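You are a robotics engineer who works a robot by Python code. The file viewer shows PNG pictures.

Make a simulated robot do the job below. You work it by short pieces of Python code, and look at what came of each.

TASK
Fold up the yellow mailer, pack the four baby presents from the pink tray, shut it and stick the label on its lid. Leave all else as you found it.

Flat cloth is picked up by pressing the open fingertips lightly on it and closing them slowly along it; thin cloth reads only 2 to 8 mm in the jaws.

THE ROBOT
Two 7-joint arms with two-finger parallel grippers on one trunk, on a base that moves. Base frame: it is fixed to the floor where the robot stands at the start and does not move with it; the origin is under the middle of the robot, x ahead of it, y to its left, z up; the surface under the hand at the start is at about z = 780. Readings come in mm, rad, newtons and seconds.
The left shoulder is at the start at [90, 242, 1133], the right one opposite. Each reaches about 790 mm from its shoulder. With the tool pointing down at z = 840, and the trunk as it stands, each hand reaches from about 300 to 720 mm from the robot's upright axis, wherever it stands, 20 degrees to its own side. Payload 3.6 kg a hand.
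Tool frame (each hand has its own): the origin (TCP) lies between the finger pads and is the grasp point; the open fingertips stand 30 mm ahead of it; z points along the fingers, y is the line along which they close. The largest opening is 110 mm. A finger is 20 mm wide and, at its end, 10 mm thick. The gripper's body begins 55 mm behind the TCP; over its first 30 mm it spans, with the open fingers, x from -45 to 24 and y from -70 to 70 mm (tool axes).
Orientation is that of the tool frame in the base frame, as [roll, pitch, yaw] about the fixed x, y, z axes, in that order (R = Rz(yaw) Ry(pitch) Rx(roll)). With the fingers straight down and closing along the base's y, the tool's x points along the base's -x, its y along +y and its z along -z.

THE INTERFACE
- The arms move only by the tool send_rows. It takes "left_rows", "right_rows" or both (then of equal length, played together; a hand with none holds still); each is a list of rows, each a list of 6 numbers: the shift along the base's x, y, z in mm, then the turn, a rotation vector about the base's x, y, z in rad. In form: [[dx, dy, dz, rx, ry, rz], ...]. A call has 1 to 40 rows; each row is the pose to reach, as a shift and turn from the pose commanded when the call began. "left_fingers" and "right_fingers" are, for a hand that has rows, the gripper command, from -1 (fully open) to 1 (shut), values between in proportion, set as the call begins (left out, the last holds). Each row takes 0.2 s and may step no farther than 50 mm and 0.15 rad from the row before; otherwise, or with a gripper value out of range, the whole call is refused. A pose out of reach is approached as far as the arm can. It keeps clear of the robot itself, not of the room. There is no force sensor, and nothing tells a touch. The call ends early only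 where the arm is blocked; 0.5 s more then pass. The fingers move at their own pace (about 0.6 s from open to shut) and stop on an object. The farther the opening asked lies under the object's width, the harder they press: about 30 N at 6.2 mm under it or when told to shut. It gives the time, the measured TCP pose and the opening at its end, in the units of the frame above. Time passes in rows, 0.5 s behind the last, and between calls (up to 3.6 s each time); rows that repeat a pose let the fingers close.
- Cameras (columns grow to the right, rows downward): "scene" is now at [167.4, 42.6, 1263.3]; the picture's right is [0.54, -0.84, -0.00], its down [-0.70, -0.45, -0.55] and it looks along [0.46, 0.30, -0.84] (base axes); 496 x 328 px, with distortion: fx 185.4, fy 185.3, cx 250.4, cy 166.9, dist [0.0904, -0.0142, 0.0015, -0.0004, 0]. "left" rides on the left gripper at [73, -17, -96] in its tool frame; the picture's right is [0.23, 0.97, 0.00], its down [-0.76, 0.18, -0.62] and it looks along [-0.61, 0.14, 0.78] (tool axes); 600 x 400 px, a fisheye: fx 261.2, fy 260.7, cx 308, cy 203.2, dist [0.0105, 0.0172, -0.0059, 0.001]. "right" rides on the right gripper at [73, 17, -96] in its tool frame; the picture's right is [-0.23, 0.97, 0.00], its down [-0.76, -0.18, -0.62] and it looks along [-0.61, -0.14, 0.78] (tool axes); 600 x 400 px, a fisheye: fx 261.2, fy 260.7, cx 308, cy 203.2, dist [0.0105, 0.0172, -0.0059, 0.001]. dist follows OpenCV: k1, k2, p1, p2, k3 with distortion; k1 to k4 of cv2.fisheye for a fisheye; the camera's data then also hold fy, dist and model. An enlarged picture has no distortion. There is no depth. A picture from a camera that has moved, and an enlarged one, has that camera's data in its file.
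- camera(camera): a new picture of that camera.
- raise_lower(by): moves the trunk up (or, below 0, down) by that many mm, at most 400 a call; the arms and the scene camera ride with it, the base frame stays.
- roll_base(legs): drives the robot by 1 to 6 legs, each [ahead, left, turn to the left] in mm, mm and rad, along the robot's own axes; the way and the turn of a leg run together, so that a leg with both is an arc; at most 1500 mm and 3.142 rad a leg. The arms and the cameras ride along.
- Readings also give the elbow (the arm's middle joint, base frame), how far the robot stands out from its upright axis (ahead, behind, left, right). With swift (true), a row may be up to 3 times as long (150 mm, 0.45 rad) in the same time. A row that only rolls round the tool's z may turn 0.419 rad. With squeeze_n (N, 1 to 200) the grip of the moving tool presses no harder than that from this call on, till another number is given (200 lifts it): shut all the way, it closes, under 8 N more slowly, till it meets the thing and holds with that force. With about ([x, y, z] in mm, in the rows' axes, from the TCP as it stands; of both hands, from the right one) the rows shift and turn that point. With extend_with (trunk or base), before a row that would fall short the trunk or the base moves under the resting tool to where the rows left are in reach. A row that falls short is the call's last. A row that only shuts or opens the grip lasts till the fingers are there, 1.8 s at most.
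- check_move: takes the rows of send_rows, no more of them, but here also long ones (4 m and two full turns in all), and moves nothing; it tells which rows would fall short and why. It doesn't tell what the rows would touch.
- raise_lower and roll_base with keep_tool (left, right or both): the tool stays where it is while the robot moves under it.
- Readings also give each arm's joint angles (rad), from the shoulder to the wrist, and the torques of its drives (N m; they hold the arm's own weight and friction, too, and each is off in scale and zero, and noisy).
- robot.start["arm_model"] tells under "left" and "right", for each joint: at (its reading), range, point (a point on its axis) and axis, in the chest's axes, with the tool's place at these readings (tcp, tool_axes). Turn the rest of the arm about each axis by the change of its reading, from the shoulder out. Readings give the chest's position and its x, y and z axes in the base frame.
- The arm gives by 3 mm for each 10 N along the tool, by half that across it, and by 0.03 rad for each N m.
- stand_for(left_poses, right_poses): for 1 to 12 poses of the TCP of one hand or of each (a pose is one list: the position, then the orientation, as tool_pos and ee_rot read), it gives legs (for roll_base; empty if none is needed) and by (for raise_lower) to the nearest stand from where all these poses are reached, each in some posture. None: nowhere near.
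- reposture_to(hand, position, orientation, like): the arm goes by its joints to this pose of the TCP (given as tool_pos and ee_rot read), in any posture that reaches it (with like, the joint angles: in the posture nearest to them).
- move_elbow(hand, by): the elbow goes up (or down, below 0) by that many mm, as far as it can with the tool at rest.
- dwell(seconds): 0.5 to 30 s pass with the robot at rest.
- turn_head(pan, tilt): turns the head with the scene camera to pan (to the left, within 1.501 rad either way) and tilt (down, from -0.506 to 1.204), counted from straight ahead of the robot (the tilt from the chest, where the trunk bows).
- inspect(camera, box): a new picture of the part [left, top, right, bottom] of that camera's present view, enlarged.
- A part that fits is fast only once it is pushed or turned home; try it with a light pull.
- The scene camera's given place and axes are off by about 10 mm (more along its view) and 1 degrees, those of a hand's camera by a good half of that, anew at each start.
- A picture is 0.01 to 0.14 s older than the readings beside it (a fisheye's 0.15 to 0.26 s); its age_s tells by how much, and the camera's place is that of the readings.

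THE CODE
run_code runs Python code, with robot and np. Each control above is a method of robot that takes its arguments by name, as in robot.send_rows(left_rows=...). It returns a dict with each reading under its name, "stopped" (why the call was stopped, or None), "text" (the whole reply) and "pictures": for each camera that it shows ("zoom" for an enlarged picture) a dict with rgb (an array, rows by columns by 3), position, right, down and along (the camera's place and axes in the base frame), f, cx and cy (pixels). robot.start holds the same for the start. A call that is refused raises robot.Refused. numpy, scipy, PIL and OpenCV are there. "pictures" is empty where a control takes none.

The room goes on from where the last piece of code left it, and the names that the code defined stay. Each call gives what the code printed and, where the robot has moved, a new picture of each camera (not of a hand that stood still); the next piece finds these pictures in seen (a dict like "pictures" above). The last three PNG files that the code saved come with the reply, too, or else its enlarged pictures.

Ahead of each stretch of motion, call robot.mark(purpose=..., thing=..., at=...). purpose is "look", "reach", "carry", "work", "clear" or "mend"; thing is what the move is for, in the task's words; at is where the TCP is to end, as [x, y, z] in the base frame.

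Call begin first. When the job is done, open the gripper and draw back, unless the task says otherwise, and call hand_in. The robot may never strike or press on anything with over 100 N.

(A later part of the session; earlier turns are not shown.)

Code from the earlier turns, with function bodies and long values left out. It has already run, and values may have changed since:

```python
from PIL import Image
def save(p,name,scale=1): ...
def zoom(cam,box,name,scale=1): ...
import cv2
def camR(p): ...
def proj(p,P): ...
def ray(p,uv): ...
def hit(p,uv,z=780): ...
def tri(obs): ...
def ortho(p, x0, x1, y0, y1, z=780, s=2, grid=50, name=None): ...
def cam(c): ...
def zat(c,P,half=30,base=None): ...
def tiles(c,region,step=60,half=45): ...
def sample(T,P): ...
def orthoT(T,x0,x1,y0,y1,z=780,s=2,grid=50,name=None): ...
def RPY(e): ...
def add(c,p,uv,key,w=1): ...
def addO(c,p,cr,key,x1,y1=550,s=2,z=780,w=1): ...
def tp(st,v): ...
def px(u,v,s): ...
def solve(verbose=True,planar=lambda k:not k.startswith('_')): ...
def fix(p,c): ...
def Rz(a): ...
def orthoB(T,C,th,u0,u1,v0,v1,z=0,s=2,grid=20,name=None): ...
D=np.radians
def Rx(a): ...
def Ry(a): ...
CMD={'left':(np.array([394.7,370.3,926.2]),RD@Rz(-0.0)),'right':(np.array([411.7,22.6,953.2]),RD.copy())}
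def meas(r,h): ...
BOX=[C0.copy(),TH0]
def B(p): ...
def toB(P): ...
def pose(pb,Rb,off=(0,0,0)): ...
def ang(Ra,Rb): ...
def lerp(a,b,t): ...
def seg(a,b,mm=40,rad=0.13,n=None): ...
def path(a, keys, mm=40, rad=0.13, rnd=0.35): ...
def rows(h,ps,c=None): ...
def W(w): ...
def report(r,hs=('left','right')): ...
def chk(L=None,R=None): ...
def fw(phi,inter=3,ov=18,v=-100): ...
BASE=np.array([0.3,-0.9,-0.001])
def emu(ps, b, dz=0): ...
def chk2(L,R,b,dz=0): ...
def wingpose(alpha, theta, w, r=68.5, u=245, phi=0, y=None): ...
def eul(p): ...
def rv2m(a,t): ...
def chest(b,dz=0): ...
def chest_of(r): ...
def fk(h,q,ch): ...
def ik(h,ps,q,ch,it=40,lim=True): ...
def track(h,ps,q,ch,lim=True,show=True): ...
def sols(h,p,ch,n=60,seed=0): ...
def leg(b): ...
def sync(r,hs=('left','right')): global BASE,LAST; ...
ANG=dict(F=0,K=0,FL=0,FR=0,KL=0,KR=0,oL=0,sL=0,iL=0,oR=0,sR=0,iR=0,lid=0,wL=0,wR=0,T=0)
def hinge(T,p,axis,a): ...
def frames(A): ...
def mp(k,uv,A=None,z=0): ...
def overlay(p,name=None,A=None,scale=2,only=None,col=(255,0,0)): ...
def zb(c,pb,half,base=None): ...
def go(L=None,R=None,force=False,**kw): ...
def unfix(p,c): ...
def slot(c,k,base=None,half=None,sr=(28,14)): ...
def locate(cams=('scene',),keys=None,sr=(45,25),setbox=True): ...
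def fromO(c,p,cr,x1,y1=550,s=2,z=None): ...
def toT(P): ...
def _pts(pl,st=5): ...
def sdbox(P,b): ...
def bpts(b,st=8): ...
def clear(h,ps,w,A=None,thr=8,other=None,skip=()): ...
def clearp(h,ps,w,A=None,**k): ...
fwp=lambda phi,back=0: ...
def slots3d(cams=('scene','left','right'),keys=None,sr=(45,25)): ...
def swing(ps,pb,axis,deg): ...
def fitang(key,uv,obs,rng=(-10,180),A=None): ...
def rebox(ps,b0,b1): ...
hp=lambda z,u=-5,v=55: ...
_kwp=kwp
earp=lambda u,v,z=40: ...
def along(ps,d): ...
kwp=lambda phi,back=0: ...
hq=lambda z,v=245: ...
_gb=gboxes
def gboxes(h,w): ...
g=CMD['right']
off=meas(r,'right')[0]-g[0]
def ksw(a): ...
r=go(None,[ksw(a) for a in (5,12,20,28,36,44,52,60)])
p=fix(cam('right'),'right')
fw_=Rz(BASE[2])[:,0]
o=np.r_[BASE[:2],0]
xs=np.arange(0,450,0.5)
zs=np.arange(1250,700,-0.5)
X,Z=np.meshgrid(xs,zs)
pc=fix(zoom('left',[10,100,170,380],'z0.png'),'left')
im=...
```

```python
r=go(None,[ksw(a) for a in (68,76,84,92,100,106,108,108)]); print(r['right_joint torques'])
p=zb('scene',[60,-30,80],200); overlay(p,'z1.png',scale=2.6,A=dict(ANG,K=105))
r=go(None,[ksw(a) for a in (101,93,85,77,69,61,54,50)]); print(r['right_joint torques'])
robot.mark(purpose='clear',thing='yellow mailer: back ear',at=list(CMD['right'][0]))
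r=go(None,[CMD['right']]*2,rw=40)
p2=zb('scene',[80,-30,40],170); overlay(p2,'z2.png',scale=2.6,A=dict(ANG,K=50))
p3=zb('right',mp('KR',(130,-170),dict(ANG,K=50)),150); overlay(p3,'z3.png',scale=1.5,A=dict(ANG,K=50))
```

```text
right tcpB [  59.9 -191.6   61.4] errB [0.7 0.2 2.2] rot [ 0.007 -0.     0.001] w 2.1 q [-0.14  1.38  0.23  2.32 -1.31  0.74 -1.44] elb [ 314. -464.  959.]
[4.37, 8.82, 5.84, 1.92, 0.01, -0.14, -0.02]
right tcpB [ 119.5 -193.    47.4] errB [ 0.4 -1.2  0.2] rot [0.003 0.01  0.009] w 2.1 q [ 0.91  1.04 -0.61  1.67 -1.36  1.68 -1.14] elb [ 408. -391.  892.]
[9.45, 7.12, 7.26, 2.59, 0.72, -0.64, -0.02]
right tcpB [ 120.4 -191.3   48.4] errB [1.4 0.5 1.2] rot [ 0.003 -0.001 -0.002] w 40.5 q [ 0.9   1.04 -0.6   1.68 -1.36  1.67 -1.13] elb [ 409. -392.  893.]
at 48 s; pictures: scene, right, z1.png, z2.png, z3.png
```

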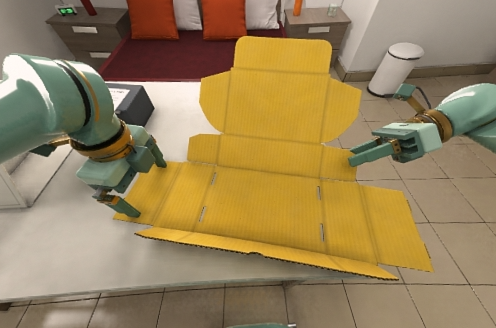

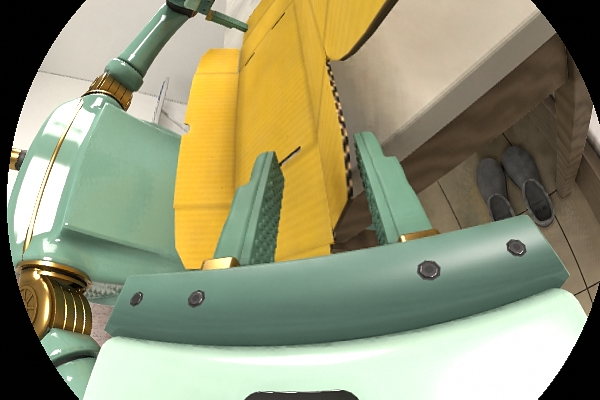

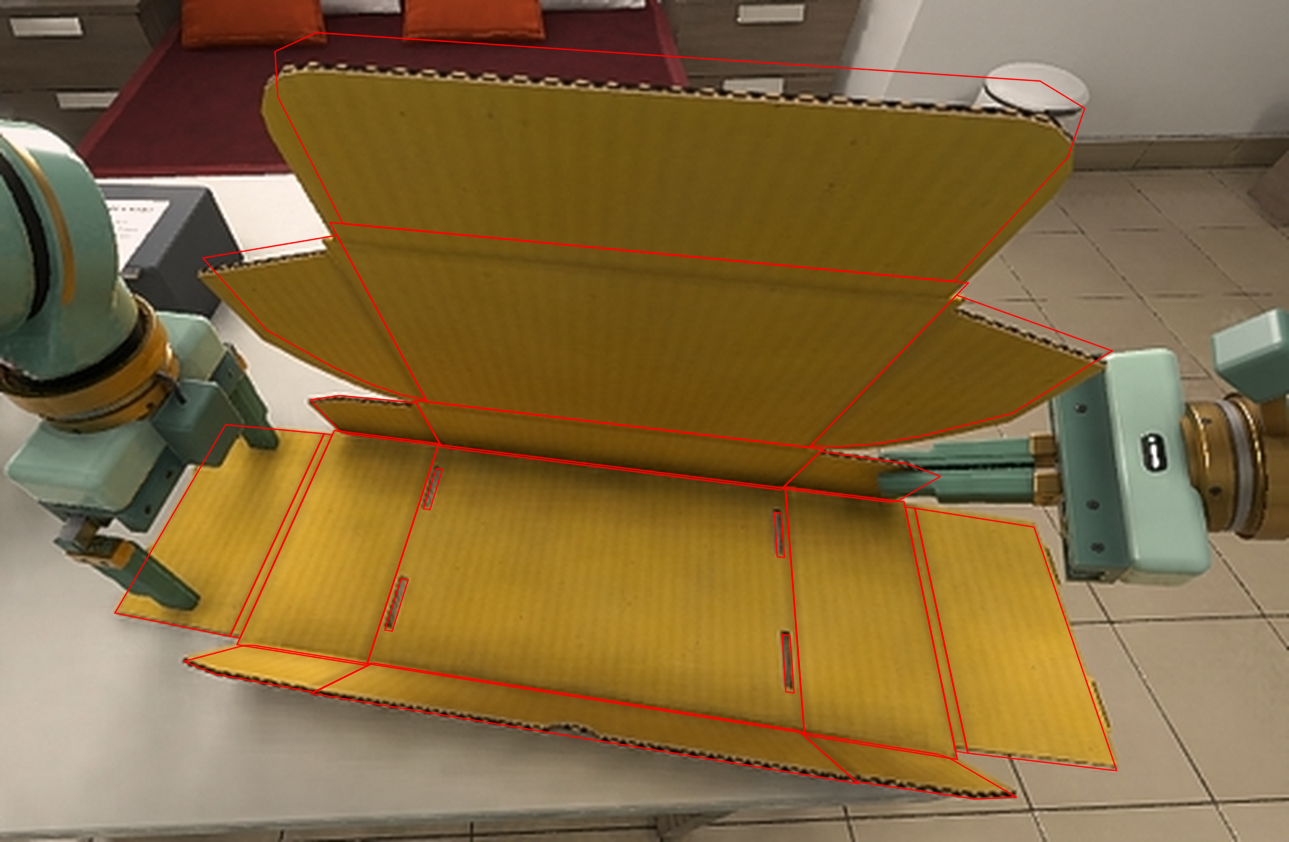

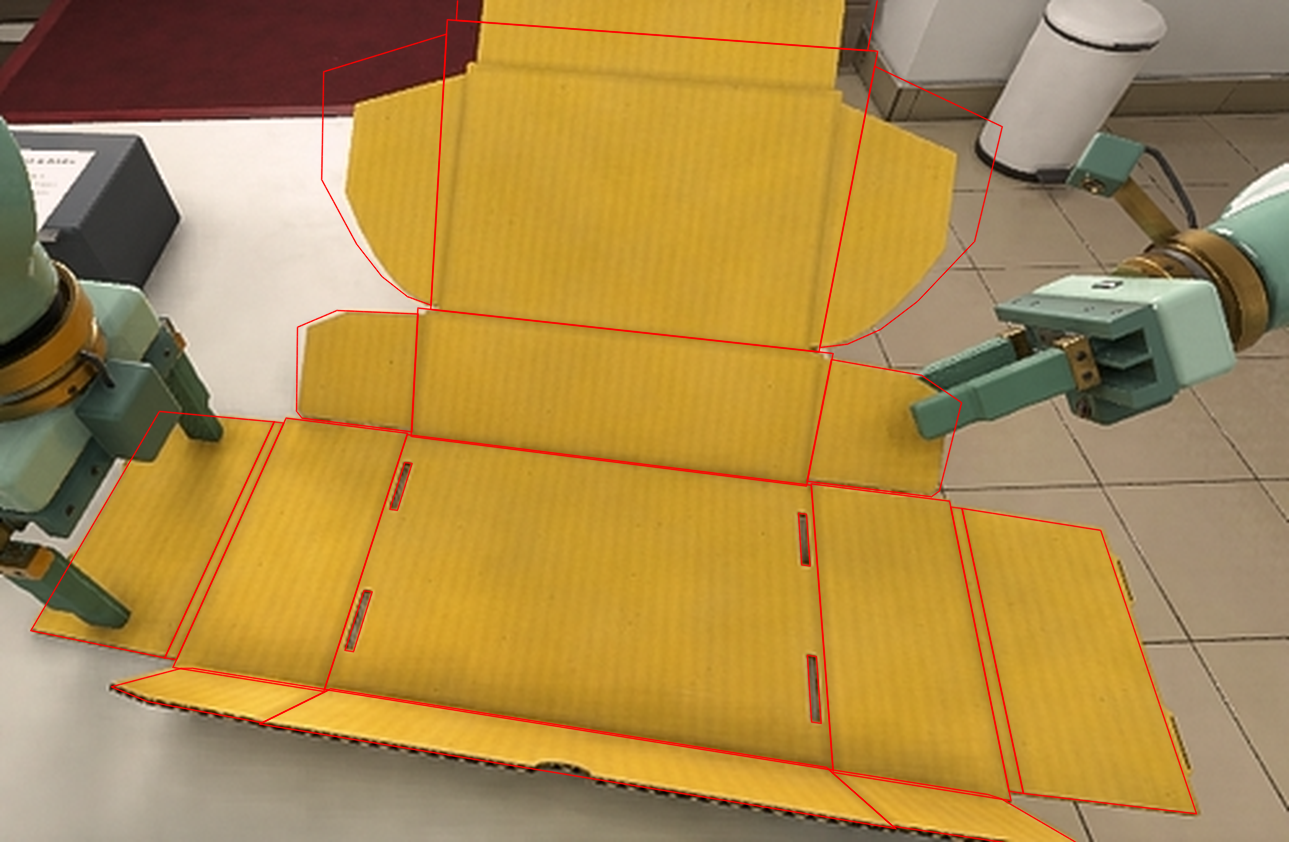

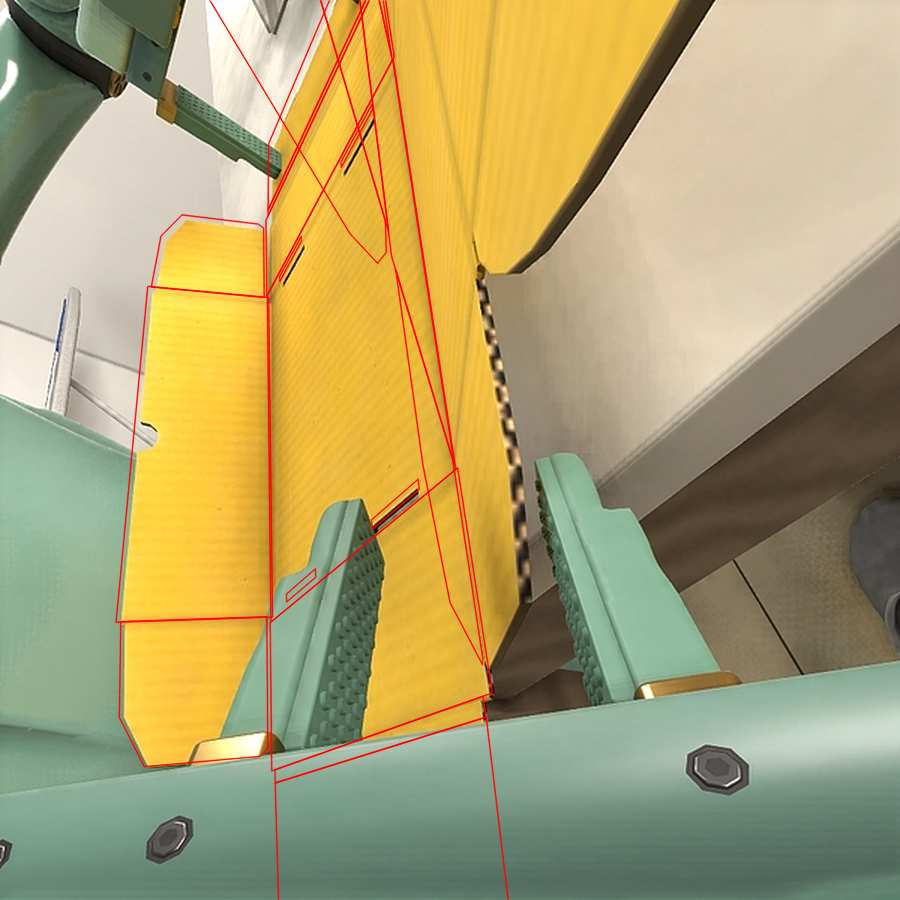

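```python
a=fitang(('K','KR'),(151.3,-170),[(p3,px(520,602,1.5))]); print(a); ANG['K']=a[0]
a=fitang(('K','K'),(158,-120.3),[(p3,px(476,265,1.5))]); print(a)
a=fitang(('lid','lid'),(312.5,112.5),[(p2,px(467,62,2.6))],rng=(-40,40)); print(a)
a=fitang(('lid','lid'),(312.5,-112.5),[(p2,px(841,91,2.6))],rng=(-40,40)); print(a); ANG['lid']=a[0]
overlay(p2,'z1.png',scale=2.6); overlay(p3,'z2.png',scale=1.5)
print(clear('right',meas(r,'right'),40,thr=15))
```

```text
(np.float64(37.25), np.float64(29.544461633429705))
(np.float64(36.5), np.float64(4.479996672740657))
(np.float64(-2.0), np.float64(1.0573910004478393))
(np.float64(-2.5), np.float64(0.6530915024678964))
[('KR', 'tip+', 3.7)]
at 48 s; pictures: z1.png, z2.png
```

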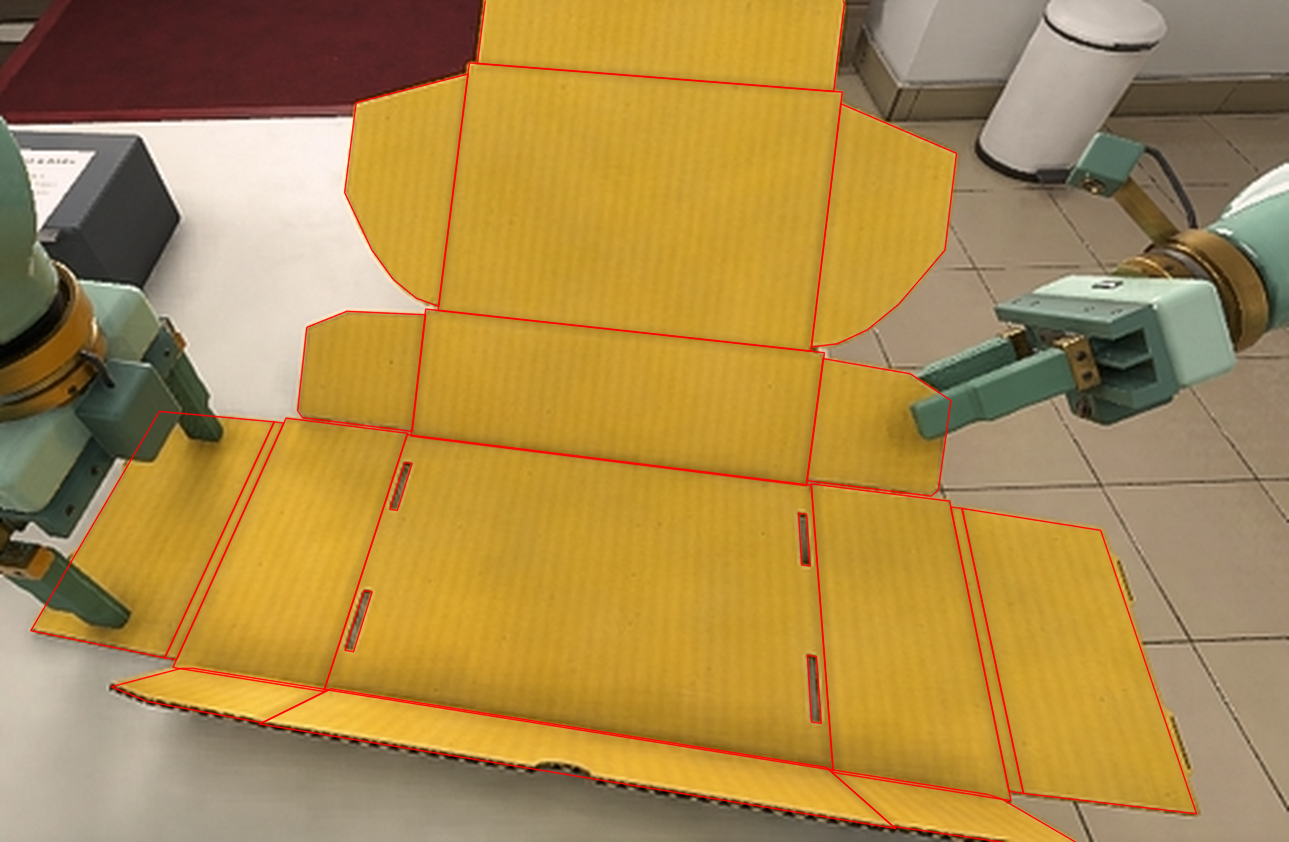

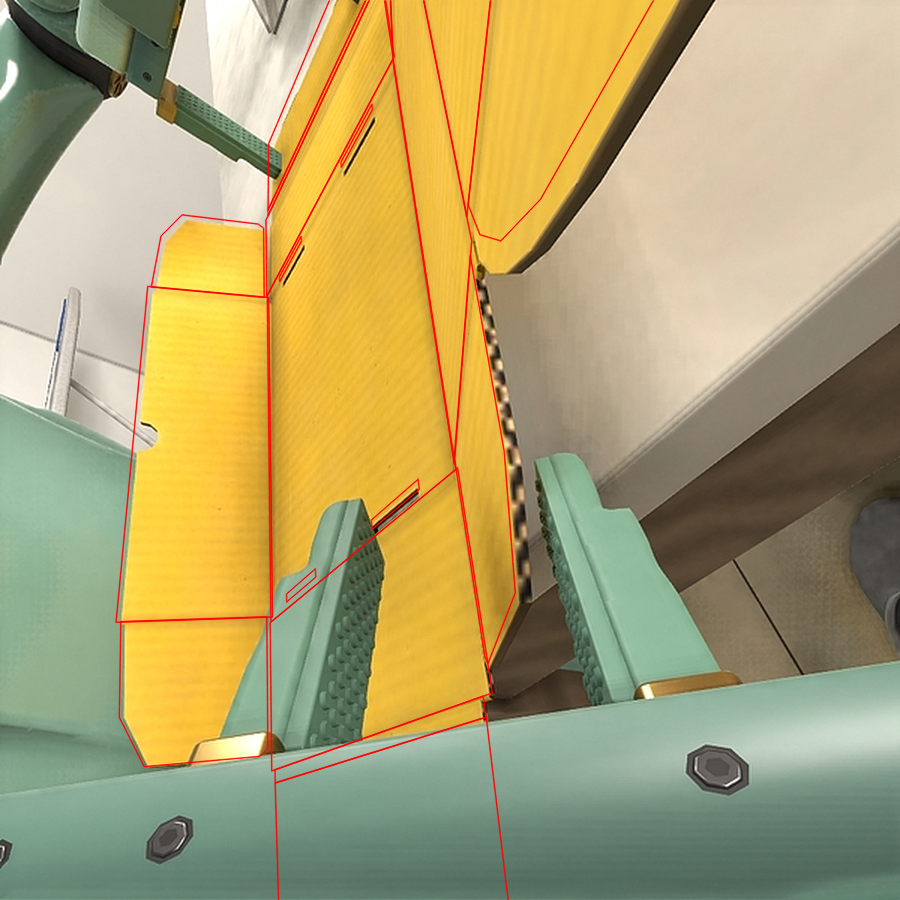

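```python
ANG['K']=36.5; ANG['lid']=-2
def kw2(phi,psi=0,v=-164,beta=53,rt=54,back=0):
    p=_kwp(phi,back,v=v,beta=beta,rt=rt); e=np.array([np.cos(D(phi)),0,np.sin(D(phi))])
    return swing(p,(79,-120,-1),-e,psi)
bend=lambda a:-max(0,(a-128))*13/24
As=list(range(40,153,8))
ps=[kw2(a,bend(a)) for a in As]
clearp('right',ps,3,[dict(ANG,K=a,KR=bend(a),lid=0) for a in As],skip=('KR',),thr=10)
print(clear('right',ps[-1],3,dict(ANG,K=152,KR=bend(152),lid=0)))
def fpeg(u,z,v=-95,tilt=45):
    t=D(tilt); zz=np.array([0,np.cos(t),-np.sin(t)]); x=np.array([0,np.sin(t),np.cos(t)])
    return pose([u,v,z],np.stack([x,np.cross(zz,x),zz],1),(0,0,30))
nxt=[kw2(90),fpeg(60,110,-230),fpeg(-130,100),fpeg(-125,48),fpeg(-80,60),fpeg(-28,40)]
for b in [(-55,15,0.24),(-60,40,0.2),(-70,0,0.15)]:
    print(b,chk2([CMD['left']]*3,[kw2(36.5)]+ps[::2]+nxt,b)[:200])
```

```text
0 [('wR', 'cam', 7.8)]
1 [('wR', 'cam', 7.8)]
2 [('wR', 'cam', 7.8)]
3 [('wR', 'cam', 7.8)]
4 [('wR', 'cam', 7.8)]
5 [('wR', 'cam', 7.8)]
6 [('wR', 'cam', 7.8)]
7 [('wR', 'cam', 7.8)]
8 [('wR', 'cam', 7.8)]
9 [('wR', 'cam', 7.8)]
10 [('wR', 'cam', 7.8)]
11 [('wR', 'cam', 7.8)]
12 [('wR', 'cam', 7.9)]
13 [('wR', 'cam', 9.2), ('iR', 'body', 9.0)]
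14 [('iR', 'body', 4.2)]
[('KR', 'tip-', 0.5), ('iR', 'body', 4.2)]
(-55, 15, 0.24) right hand would fall short: row 12, 13 (row 12: joint 4 at its end (1 is at the shoulder); short by 44.0 mm and 0.0 rad; another posture of the arm reaches the last pose; with extend_with the robot l
(-60, 40, 0.2) right hand would fall short: row 12, 13 (row 12: joint 4 at its end (1 is at the shoulder); short by 28.0 mm and 0.0 rad; another posture of the arm reaches the last pose; with extend_with the robot l
(-70, 0, 0.15) right hand would fall short: row 1 (row 1: the arm is stretched; short by 11.0 mm and 0.017 rad; another posture of the arm reaches the last pose; with extend_with the robot looks for a place from whi
at 48 s; pictures: scene
```

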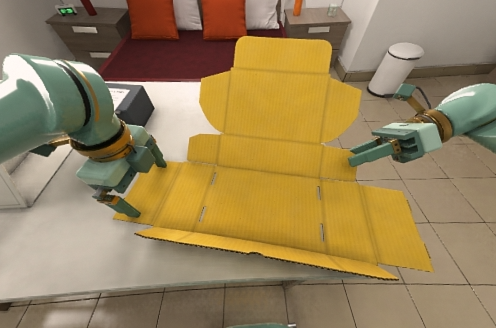

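```python
def fpeg(u,z,v=-95,tilt=45,lean=0):
    t=D(tilt); zz=np.array([0,np.cos(t),-np.sin(t)]); x=np.array([0,np.sin(t),np.cos(t)])
    return pose([u,v,z],Ry(D(lean))@np.stack([x,np.cross(zz,x),zz],1),(0,0,30))
for tilt,lean in((45,0),(45,15),(60,10)):
  nxt=[kw2(90),fpeg(60,110,-230),fpeg(-125,95,-95,tilt,lean),fpeg(-130,48,-95,tilt,lean),fpeg(-80,60,-95,tilt,lean),fpeg(-28,40,-95,tilt,lean)]
  for b in [(-70,60,0.24),(-80,40,0.27),(-65,90,0.24),(-60,40,0.2)]:
    print(tilt,lean,b,chk2([CMD['left']]*3,[kw2(36.5)]+ps[::2]+nxt,b)[:130])
```

```text
45 0 (-70, 60, 0.24) right hand would fall short: row 12, 13 (row 12: joint 4 at its end (1 is at the shoulder); short by 20.0 mm and 0.0 rad; another 
45 0 (-80, 40, 0.27) right hand would fall short: row 12, 13 (row 12: joint 4 at its end (1 is at the shoulder); short by 16.0 mm and 0.0 rad; another 
45 0 (-65, 90, 0.24) right hand would fall short: row 12, 13 (row 12: joint 4 at its end (1 is at the shoulder); short by 21.0 mm and 0.0 rad; another 
45 0 (-60, 40, 0.2) right hand would fall short: row 12, 13 (row 12: joint 4 at its end (1 is at the shoulder); short by 23.0 mm and 0.0 rad; another 
45 15 (-70, 60, 0.24) every row is in reach
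45 15 (-80, 40, 0.27) every row is in reach
45 15 (-65, 90, 0.24) every row is in reach
45 15 (-60, 40, 0.2) every row is in reach
60 10 (-70, 60, 0.24) every row is in reach
60 10 (-80, 40, 0.27) every row is in reach
60 10 (-65, 90, 0.24) every row is in reach
60 10 (-60, 40, 0.2) every row is in reach
at 48 s; pictures: scene
```

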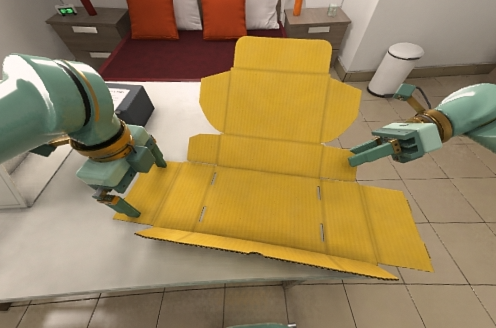

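```python
robot.mark(purpose='reach',thing='yellow mailer: room for the deep fold of the back wall',at=list(CMD['right'][0]))
cl,cr=CMD['left'],CMD['right']
r=robot.roll_base(legs=[leg((-75,50,0.24))],keep_tool='both'); print(r['text'])
LAST=r; BASE=np.array(r['robot x, y, heading'],float); report(r)
locate()
p2=zb('scene',[80,-30,40],170); overlay(p2,'z2.png',scale=2.6)
```

```text
clock: 50.7
left_tool_pos: [448.8, 349.5, 812.6]
left_ee_rot: [-3.141, -0.002, 1.607]
left_width: 109.9
left_joint angles: [1.48, 0.518, -1.023, 1.63, 2.149, -2.442, 0.106]
left_joint torques: [8.23, 0.2, 1.24, 0.13, -0.32, 0.16, -0.01]
left_elbow: [218.7, 507.3, 919.6]
right_tool_pos: [586.5, -81.5, 830.3]
right_ee_rot: [-2.119, -0.719, 0.784]
right_width: 40.5
right_joint angles: [1.356, 0.775, -0.867, 0.953, -1.587, 2.075, -1.536]
right_joint torques: [13.83, 5.02, 6.29, 2.87, 0.87, 0.22, 0.12]
right_elbow: [370.9, -299.0, 914.3]
trunk travel left (down, up): [-141.0, 622.0]
robot x, y, heading: [-72.3, 46.9, 0.247]
stands out: [713.0, 303.0, 451.0, 527.0]
chest position: [37.2, 74.2, 1027.4]
chest axes: [[0.9173, 0.2324, -0.3234], [-0.2455, 0.9694, 0.0003], [0.3136, 0.0792, 0.9463]]
head pan, tilt: [-0.051, 0.948]
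left tcpB [ -0.3 244.7  30.9] errB [-0.3 -0.3  7.4] rot [ 0.002  0.001 -0.002] w 109.9 q [ 1.48  0.52 -1.02  1.63  2.15 -2.44  0.11] elb [219. 507. 920.]
right tcpB [ 120.9 -191.2   48.6] errB [1.9 0.5 1.4] rot [ 0.003 -0.001 -0.004] w 40.5 q [ 1.36  0.78 -0.87  0.95 -1.59  2.08 -1.54] elb [ 371. -299.  914.]
scene sLB [ 41.7 116.   32.6   4.6]
scene sLF [-41.8 116.4  32.6   4.6]
scene sRB [  41.5 -117.5   32.6    4.6]
scene sRF [ -42.3 -117.1   32.8    4.6]
centre [458.2 104.4] deg 2.06 res 0.2
at 51 s; pictures: scene, z2.png
```

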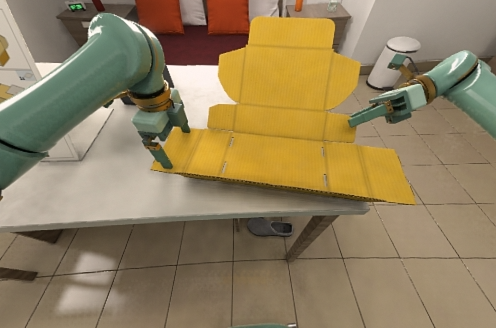

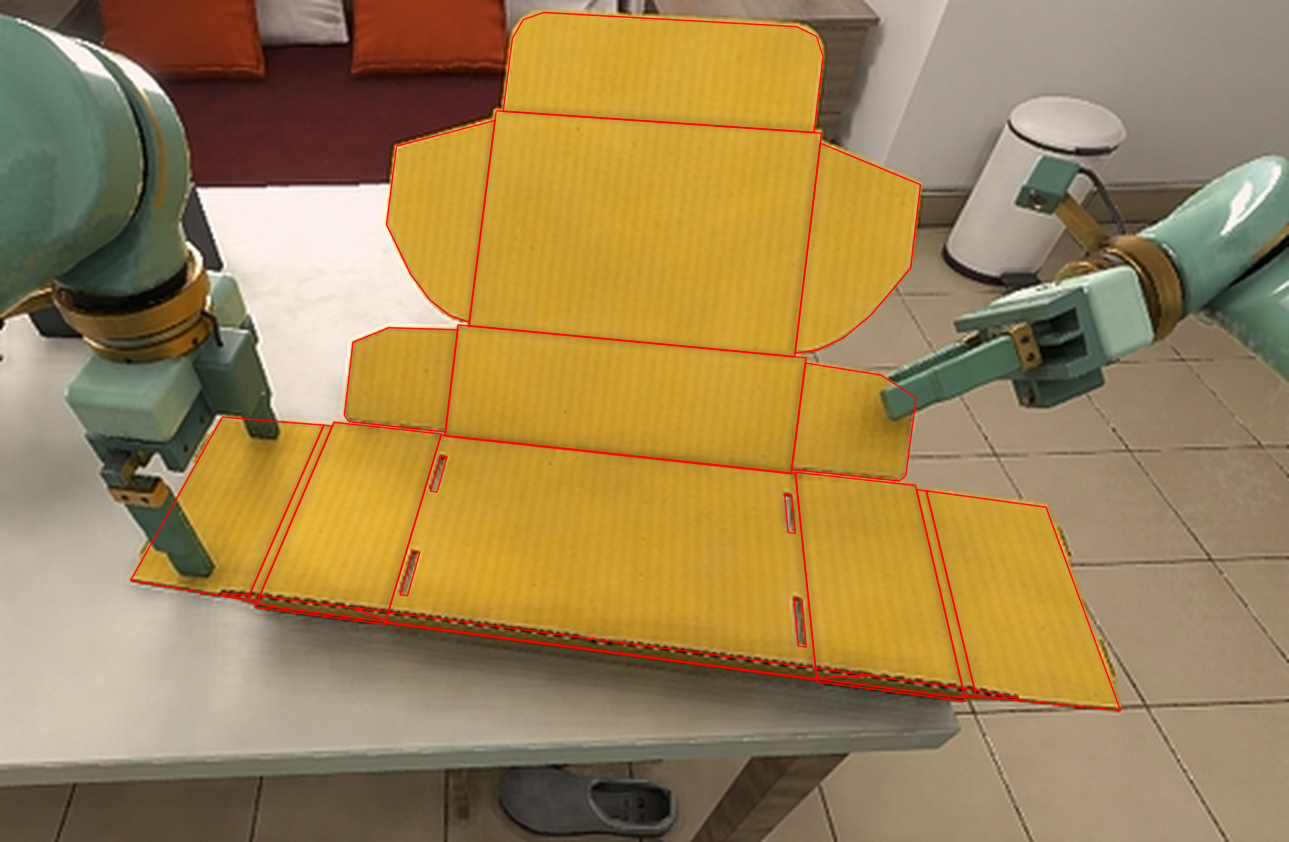

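```python
cmp_=lambda p:(p[0]-Rz(BOX[1])@np.array([1.0,0,1.3]),p[1])
robot.mark(purpose='work',thing='yellow mailer: crease the back wall deeply',at=list(kw2(152,-13)[0]))
r=go(None,seg(CMD['right'],cmp_(kw2(46)),n=2))
As=[46,46,52,60,68,76,84,92,100,108,116,124,131,137,143,148,152,152]
r=go(None,[cmp_(kw2(a,bend(a))) for a in As],rw=0); print(r['right_joint torques'])
A=dict(ANG,K=150,KR=-13,lid=2)
p2=zb('scene',[0,-30,40],170); overlay(p2,'z1.png',scale=2.6,A=A)
p3=zb('right',[20,-120,30],150); overlay(p3,'z2.png',scale=1.5,A=A)
```

```text
right tcpB [ 130.5 -188.2   50.3] errB [ 2.5 -0.3  0.8] rot [ 0.007 -0.    -0.007] w 40.5 q [ 1.5   0.69 -1.02  0.76 -1.69  2.26 -1.66] elb [ 395. -271.  934.]
right tcpB [  24.5 -186.5   51.2] errB [ 3.  -0.3  6.2] rot [ 0.03   0.013 -0.002] w 6.0 q [ 0.3   1.35 -0.24  2.2  -1.59  0.46 -1.85] elb [ 214. -444.  946.]
[0.79, 10.07, 1.19, 2.64, -0.75, 1.16, -0.7]
at 57 s; pictures: scene, right, z1.png, z2.png
```

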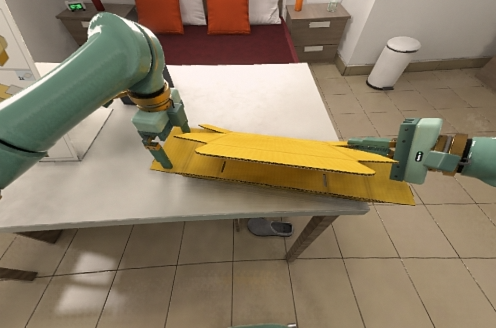

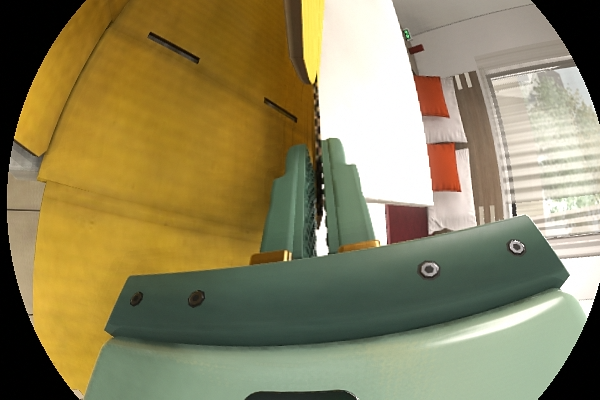

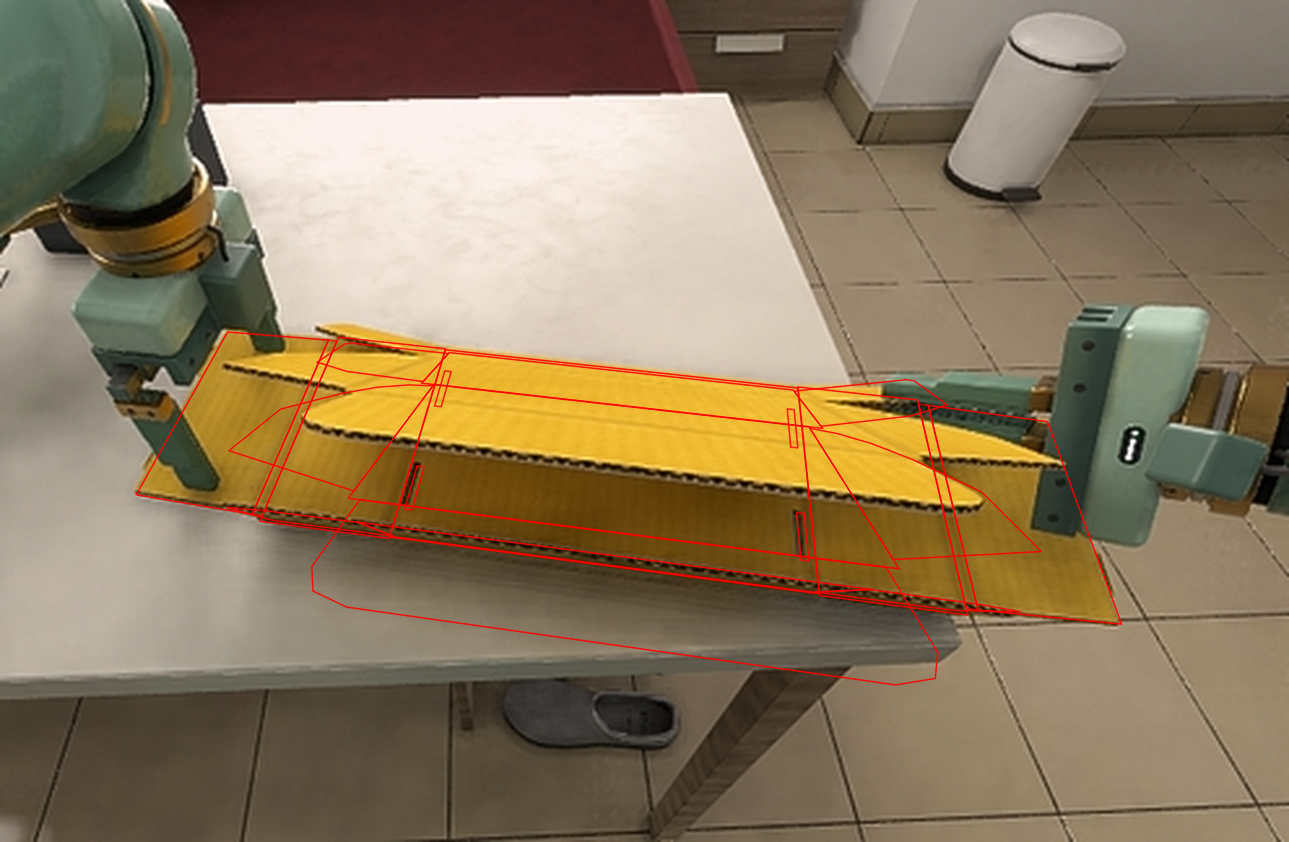

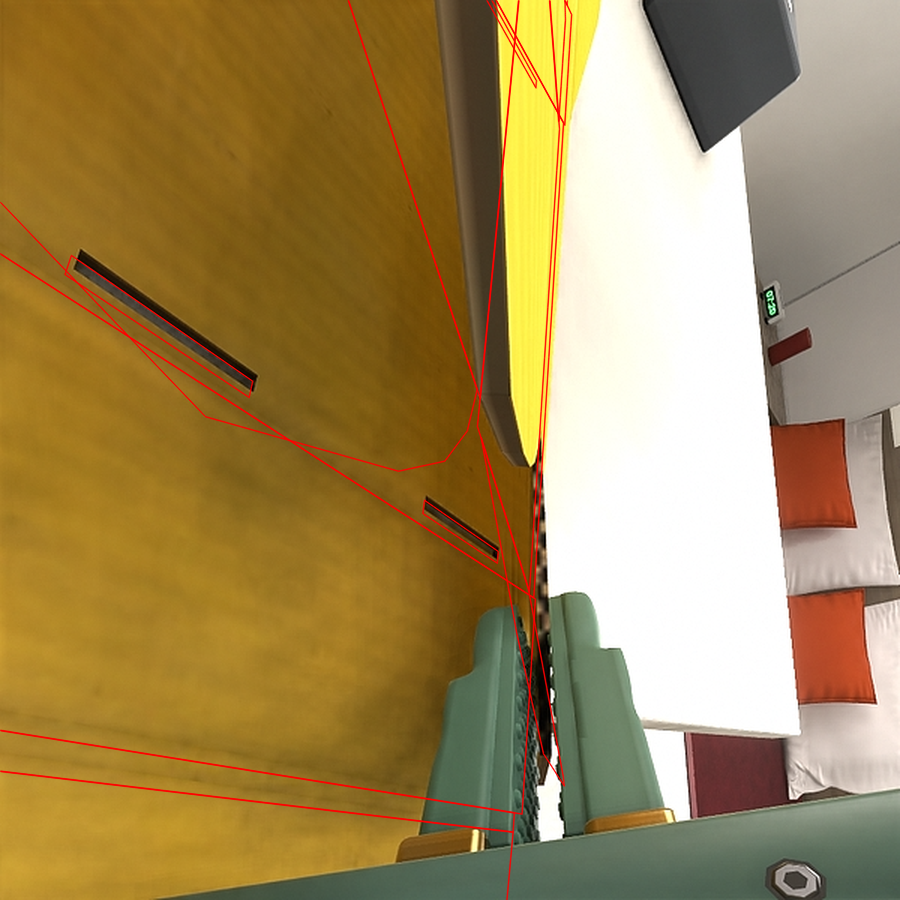

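```python
print(fitang(('K','KL'),(138.6,194.6),[(p2,px(317,328,2.6))],A=dict(ANG,lid=0)))
print(fitang(('K','wL'),(282,181),[(p2,px(223,367,2.6))],A=dict(ANG,lid=2)))
robot.mark(purpose='clear',thing='yellow mailer: back wall',at=list(kw2(68)[0]))
As=[146,139,131,123,115,107,99,91,83,76,70]
r=go(None,[cmp_(kw2(a,bend(a))) for a in As]); print(r['right_joint torques'])
r=go(None,[CMD['right']]*2,rw=60)
A=dict(ANG,K=65,lid=-1)
p2=zb('scene',[60,-30,80],170); overlay(p2,'z1.png',scale=2.6,A=A)
p3=zb('right',[100,-150,50],150); overlay(p3,'z2.png',scale=1.5,A=A)
```

```text
(np.float64(129.25), np.float64(0.1870885051491236))
(np.float64(138.75), np.float64(0.470431366290821))
Traceback (most recent call last):
  File "code56", line 6, in <module>
    r=go(None,[cmp_(kw2(a,bend(a))) for a in As]); print(r['right_joint torques'])
  File "code21", line 11, in go
    return _go(L,R,**kw)
  File "code13", line 59, in go
    r=robot.send_rows(**a); LAST=r
Refused: row 3 steps farther than a row can; nothing moved
at 57 s; pictures: scene
```

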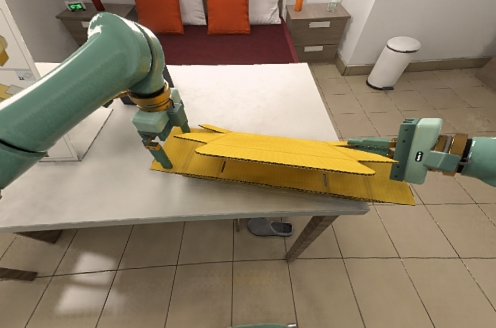

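```python
A=dict(ANG,K=135,KR=-5,lid=2)
p2=zb('scene',[40,150,50],45); overlay(p2,'z1.png',scale=2.6,A=A)
p4=zb('scene',[40,-150,50],45); overlay(p4,'z2.png',scale=2.6,A=A)
p3=zb('right',[60,-140,20],50); overlay(p3,'z3.png',scale=1.5,A=A)
```

```text
at 57 s; pictures: z1.png, z2.png, z3.png
```

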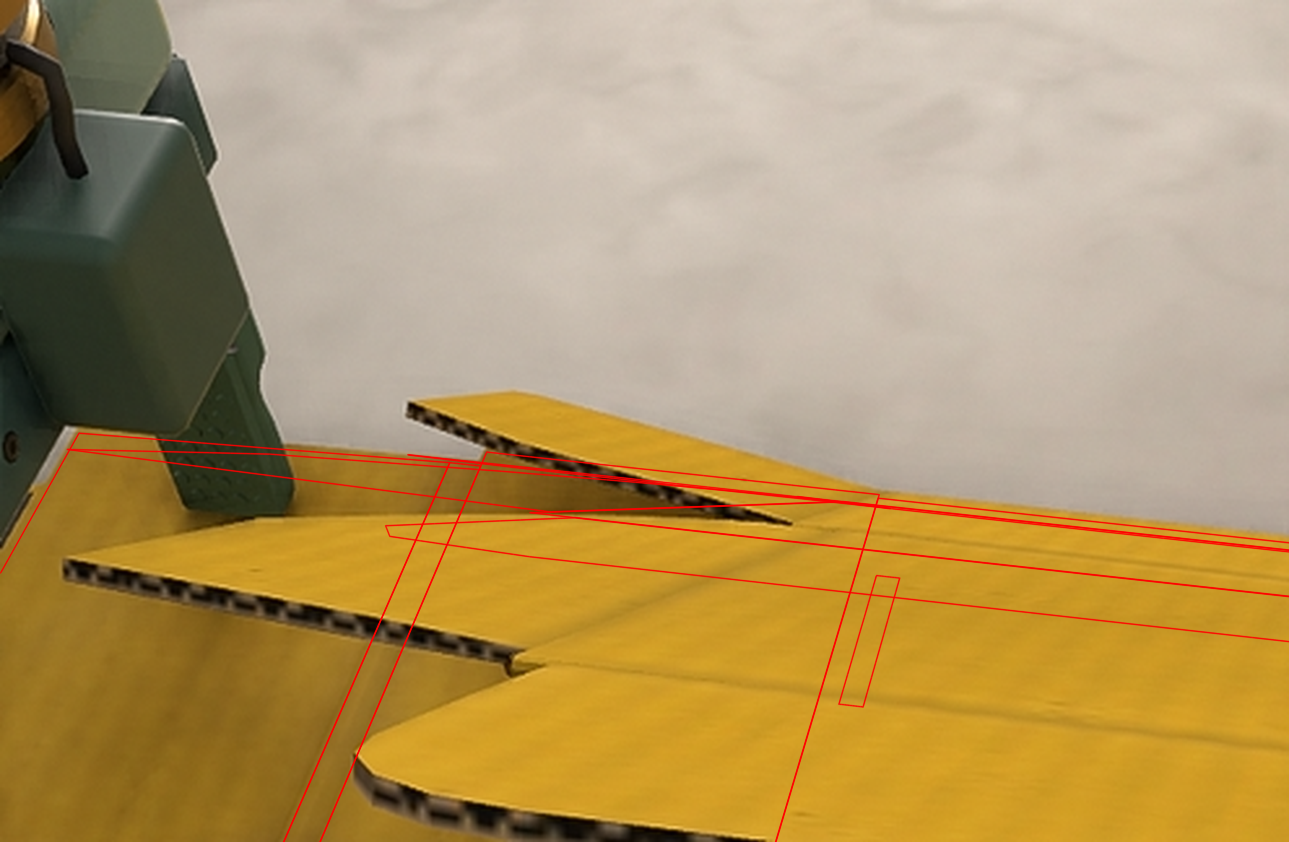

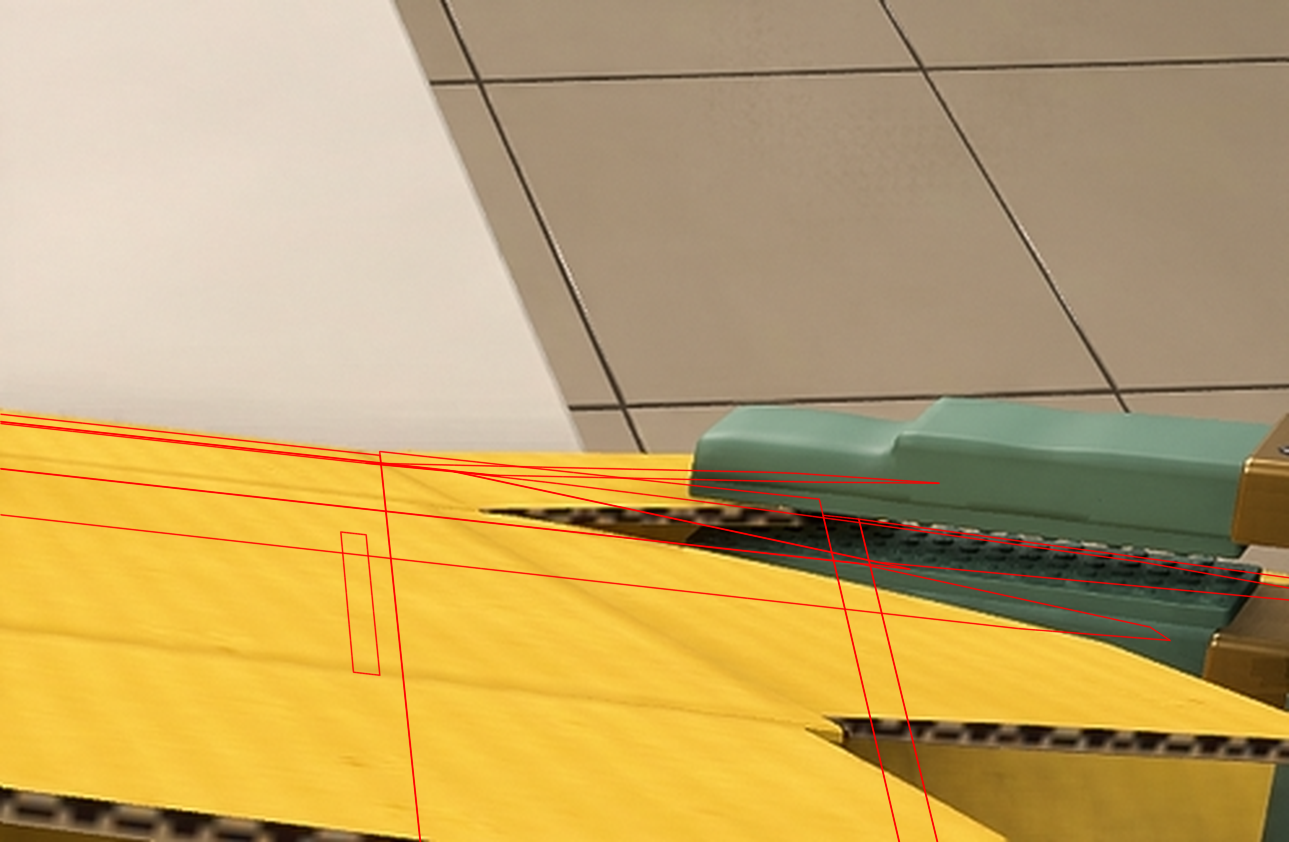

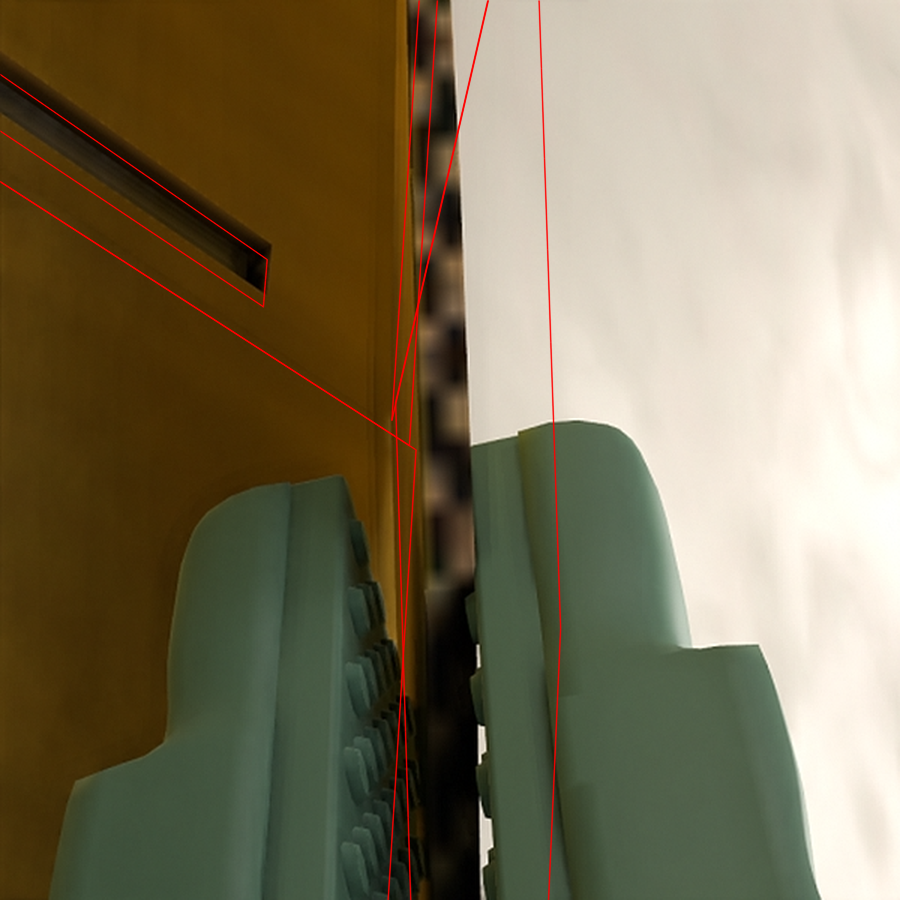

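```python
As=[146,140,133,126,118,110,102,94,86,79,75]
r=go(None,[cmp_(kw2(a,bend(a))) for a in As]); print(r['right_joint torques'])
r=go(None,[CMD['right']]*2,rw=60)
A=dict(ANG,K=72,lid=-1)
p2=zb('scene',[60,-30,80],170); overlay(p2,'z1.png',scale=2.6,A=A)
p3=zb('right',[100,-150,50],150); overlay(p3,'z2.png',scale=1.5,A=A)
```

```text
right tcpB [  99.2 -187.4   69.2] errB [2.6 0.5 1.9] rot [0.005 0.005 0.005] w 2.2 q [ 1.25  0.95 -0.74  1.42 -1.61  1.75 -1.46] elb [ 339. -348.  917.]
[10.53, 5.03, 6.39, 2.32, 0.34, -0.54, 0.01]
right tcpB [  99.5 -187.4   67.9] errB [2.9 0.5 0.6] rot [ 0.002 -0.001 -0.002] w 60.3 q [ 1.24  0.95 -0.74  1.43 -1.61  1.74 -1.45] elb [ 337. -349.  919.]
at 60 s; pictures: scene, right, z1.png, z2.png
```

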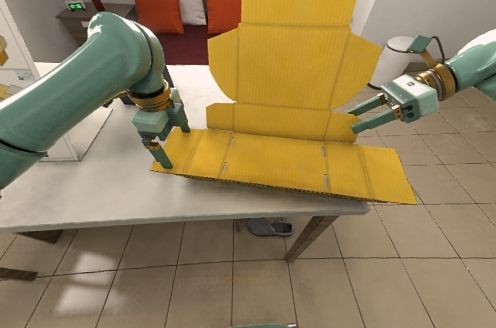

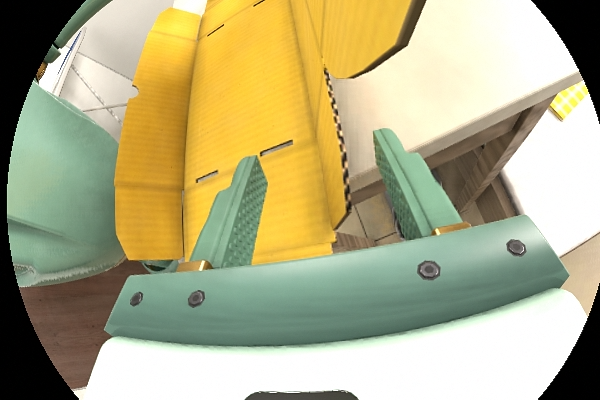

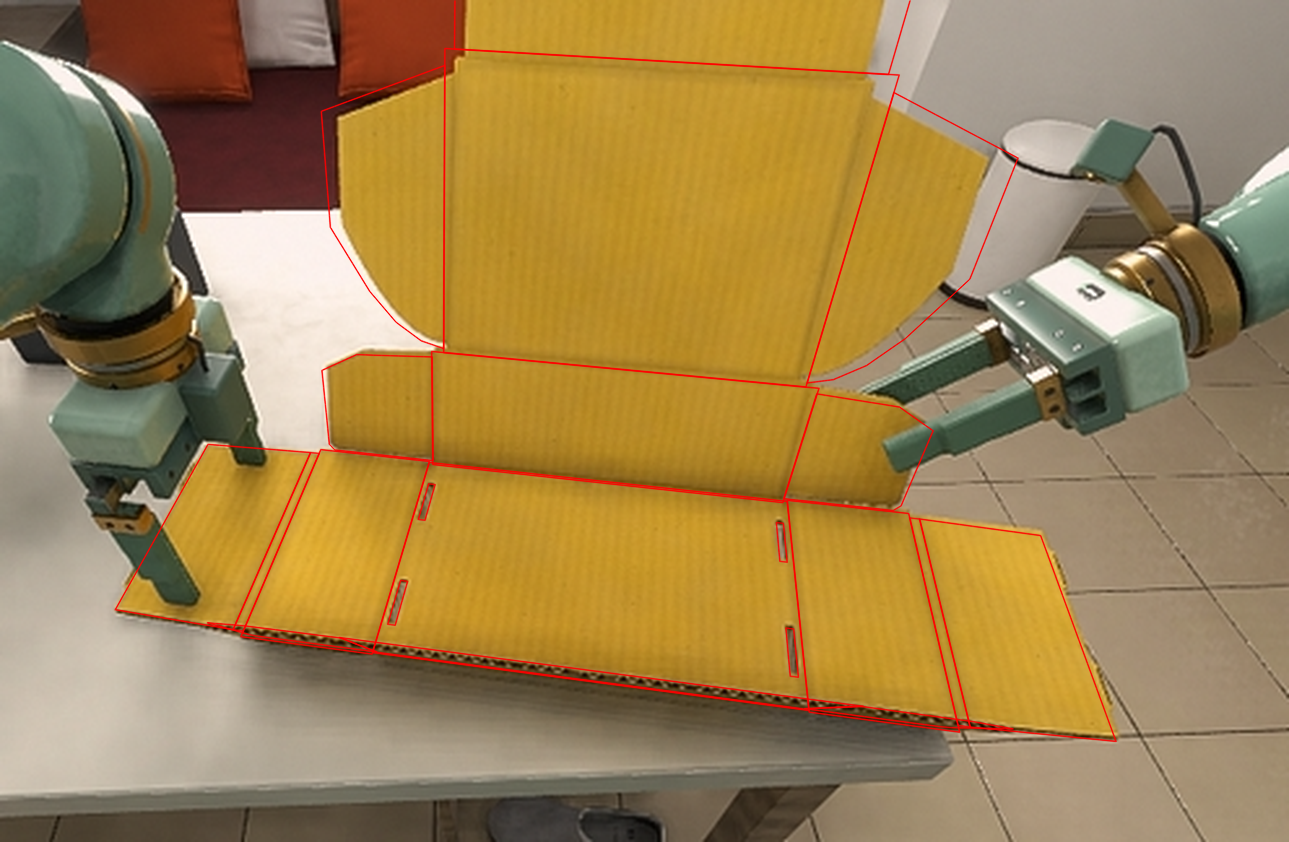

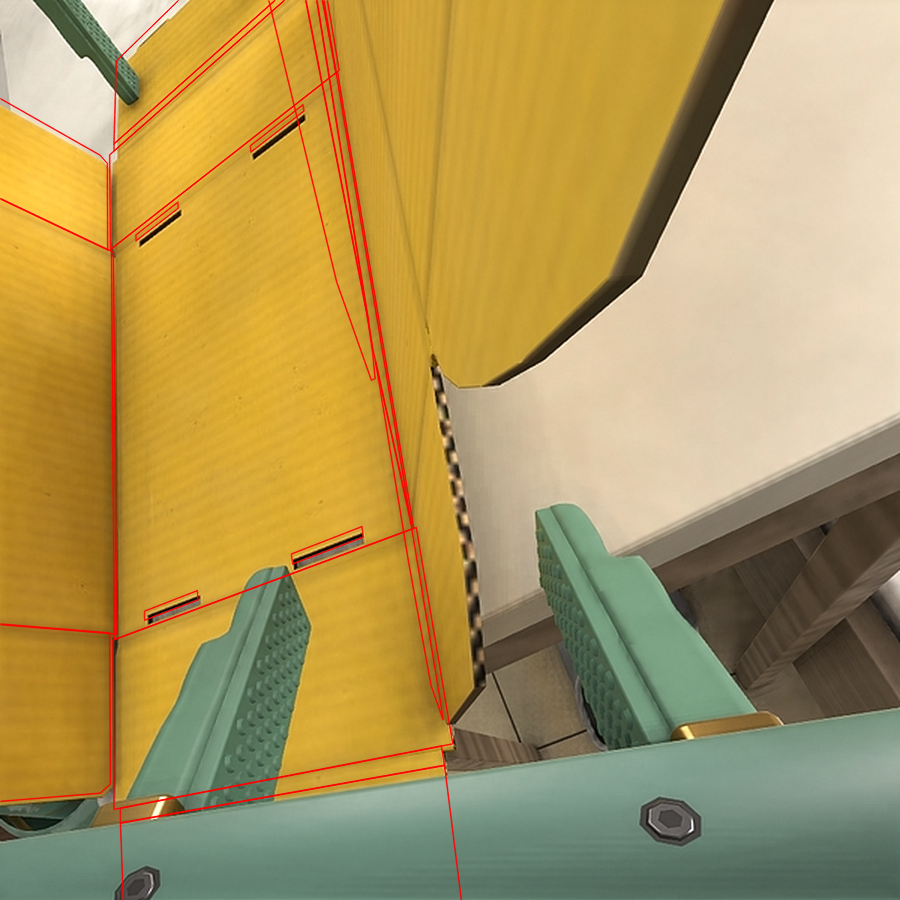

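```python
locate()
a=fitang(('K','KR'),(138.6,-194.6),[(p3,px(474,686,1.5))]); print(a); ANG['K']=a[0]
print(fitang(('K','K'),(158,-120.3),[(p3,px(432,354,1.5))]))
a=fitang(('lid','lid'),(312.5,112.5),[(p2,px(455,58,2.6))],rng=(-40,40)); print(a)
a=fitang(('lid','wR'),(225,-181),[(p3,px(620,260,1.5))],rng=(-40,40)); print(a)
print(fitang(('F','F'),(-156.7,-120.3),[(fix(seen['right'],'right'),(114,185))]))
```

```text
scene sLB [ 41.6 116.2  32.6   4.6]
scene sLF [-42.1 116.2  32.8   4.6]
scene sRB [  42.8 -117.4   32.6    4.6]
scene sRF [ -41.1 -117.5   32.8    4.6]
centre [458.5 103.8] deg 2.31 res 0.3
(np.float64(64.0), np.float64(1.6191293345816264))
(np.float64(63.0), np.float64(3.0257165189348463))
(np.float64(-1.75), np.float64(1.4087986724377648))
(np.float64(-1.75), np.float64(2.039792971816419))
(np.float64(59.25), np.float64(1.8724663885896962))
at 60 s; pictures: 414_zoom.png, 415_zoom.png, 416_zoom.png
```

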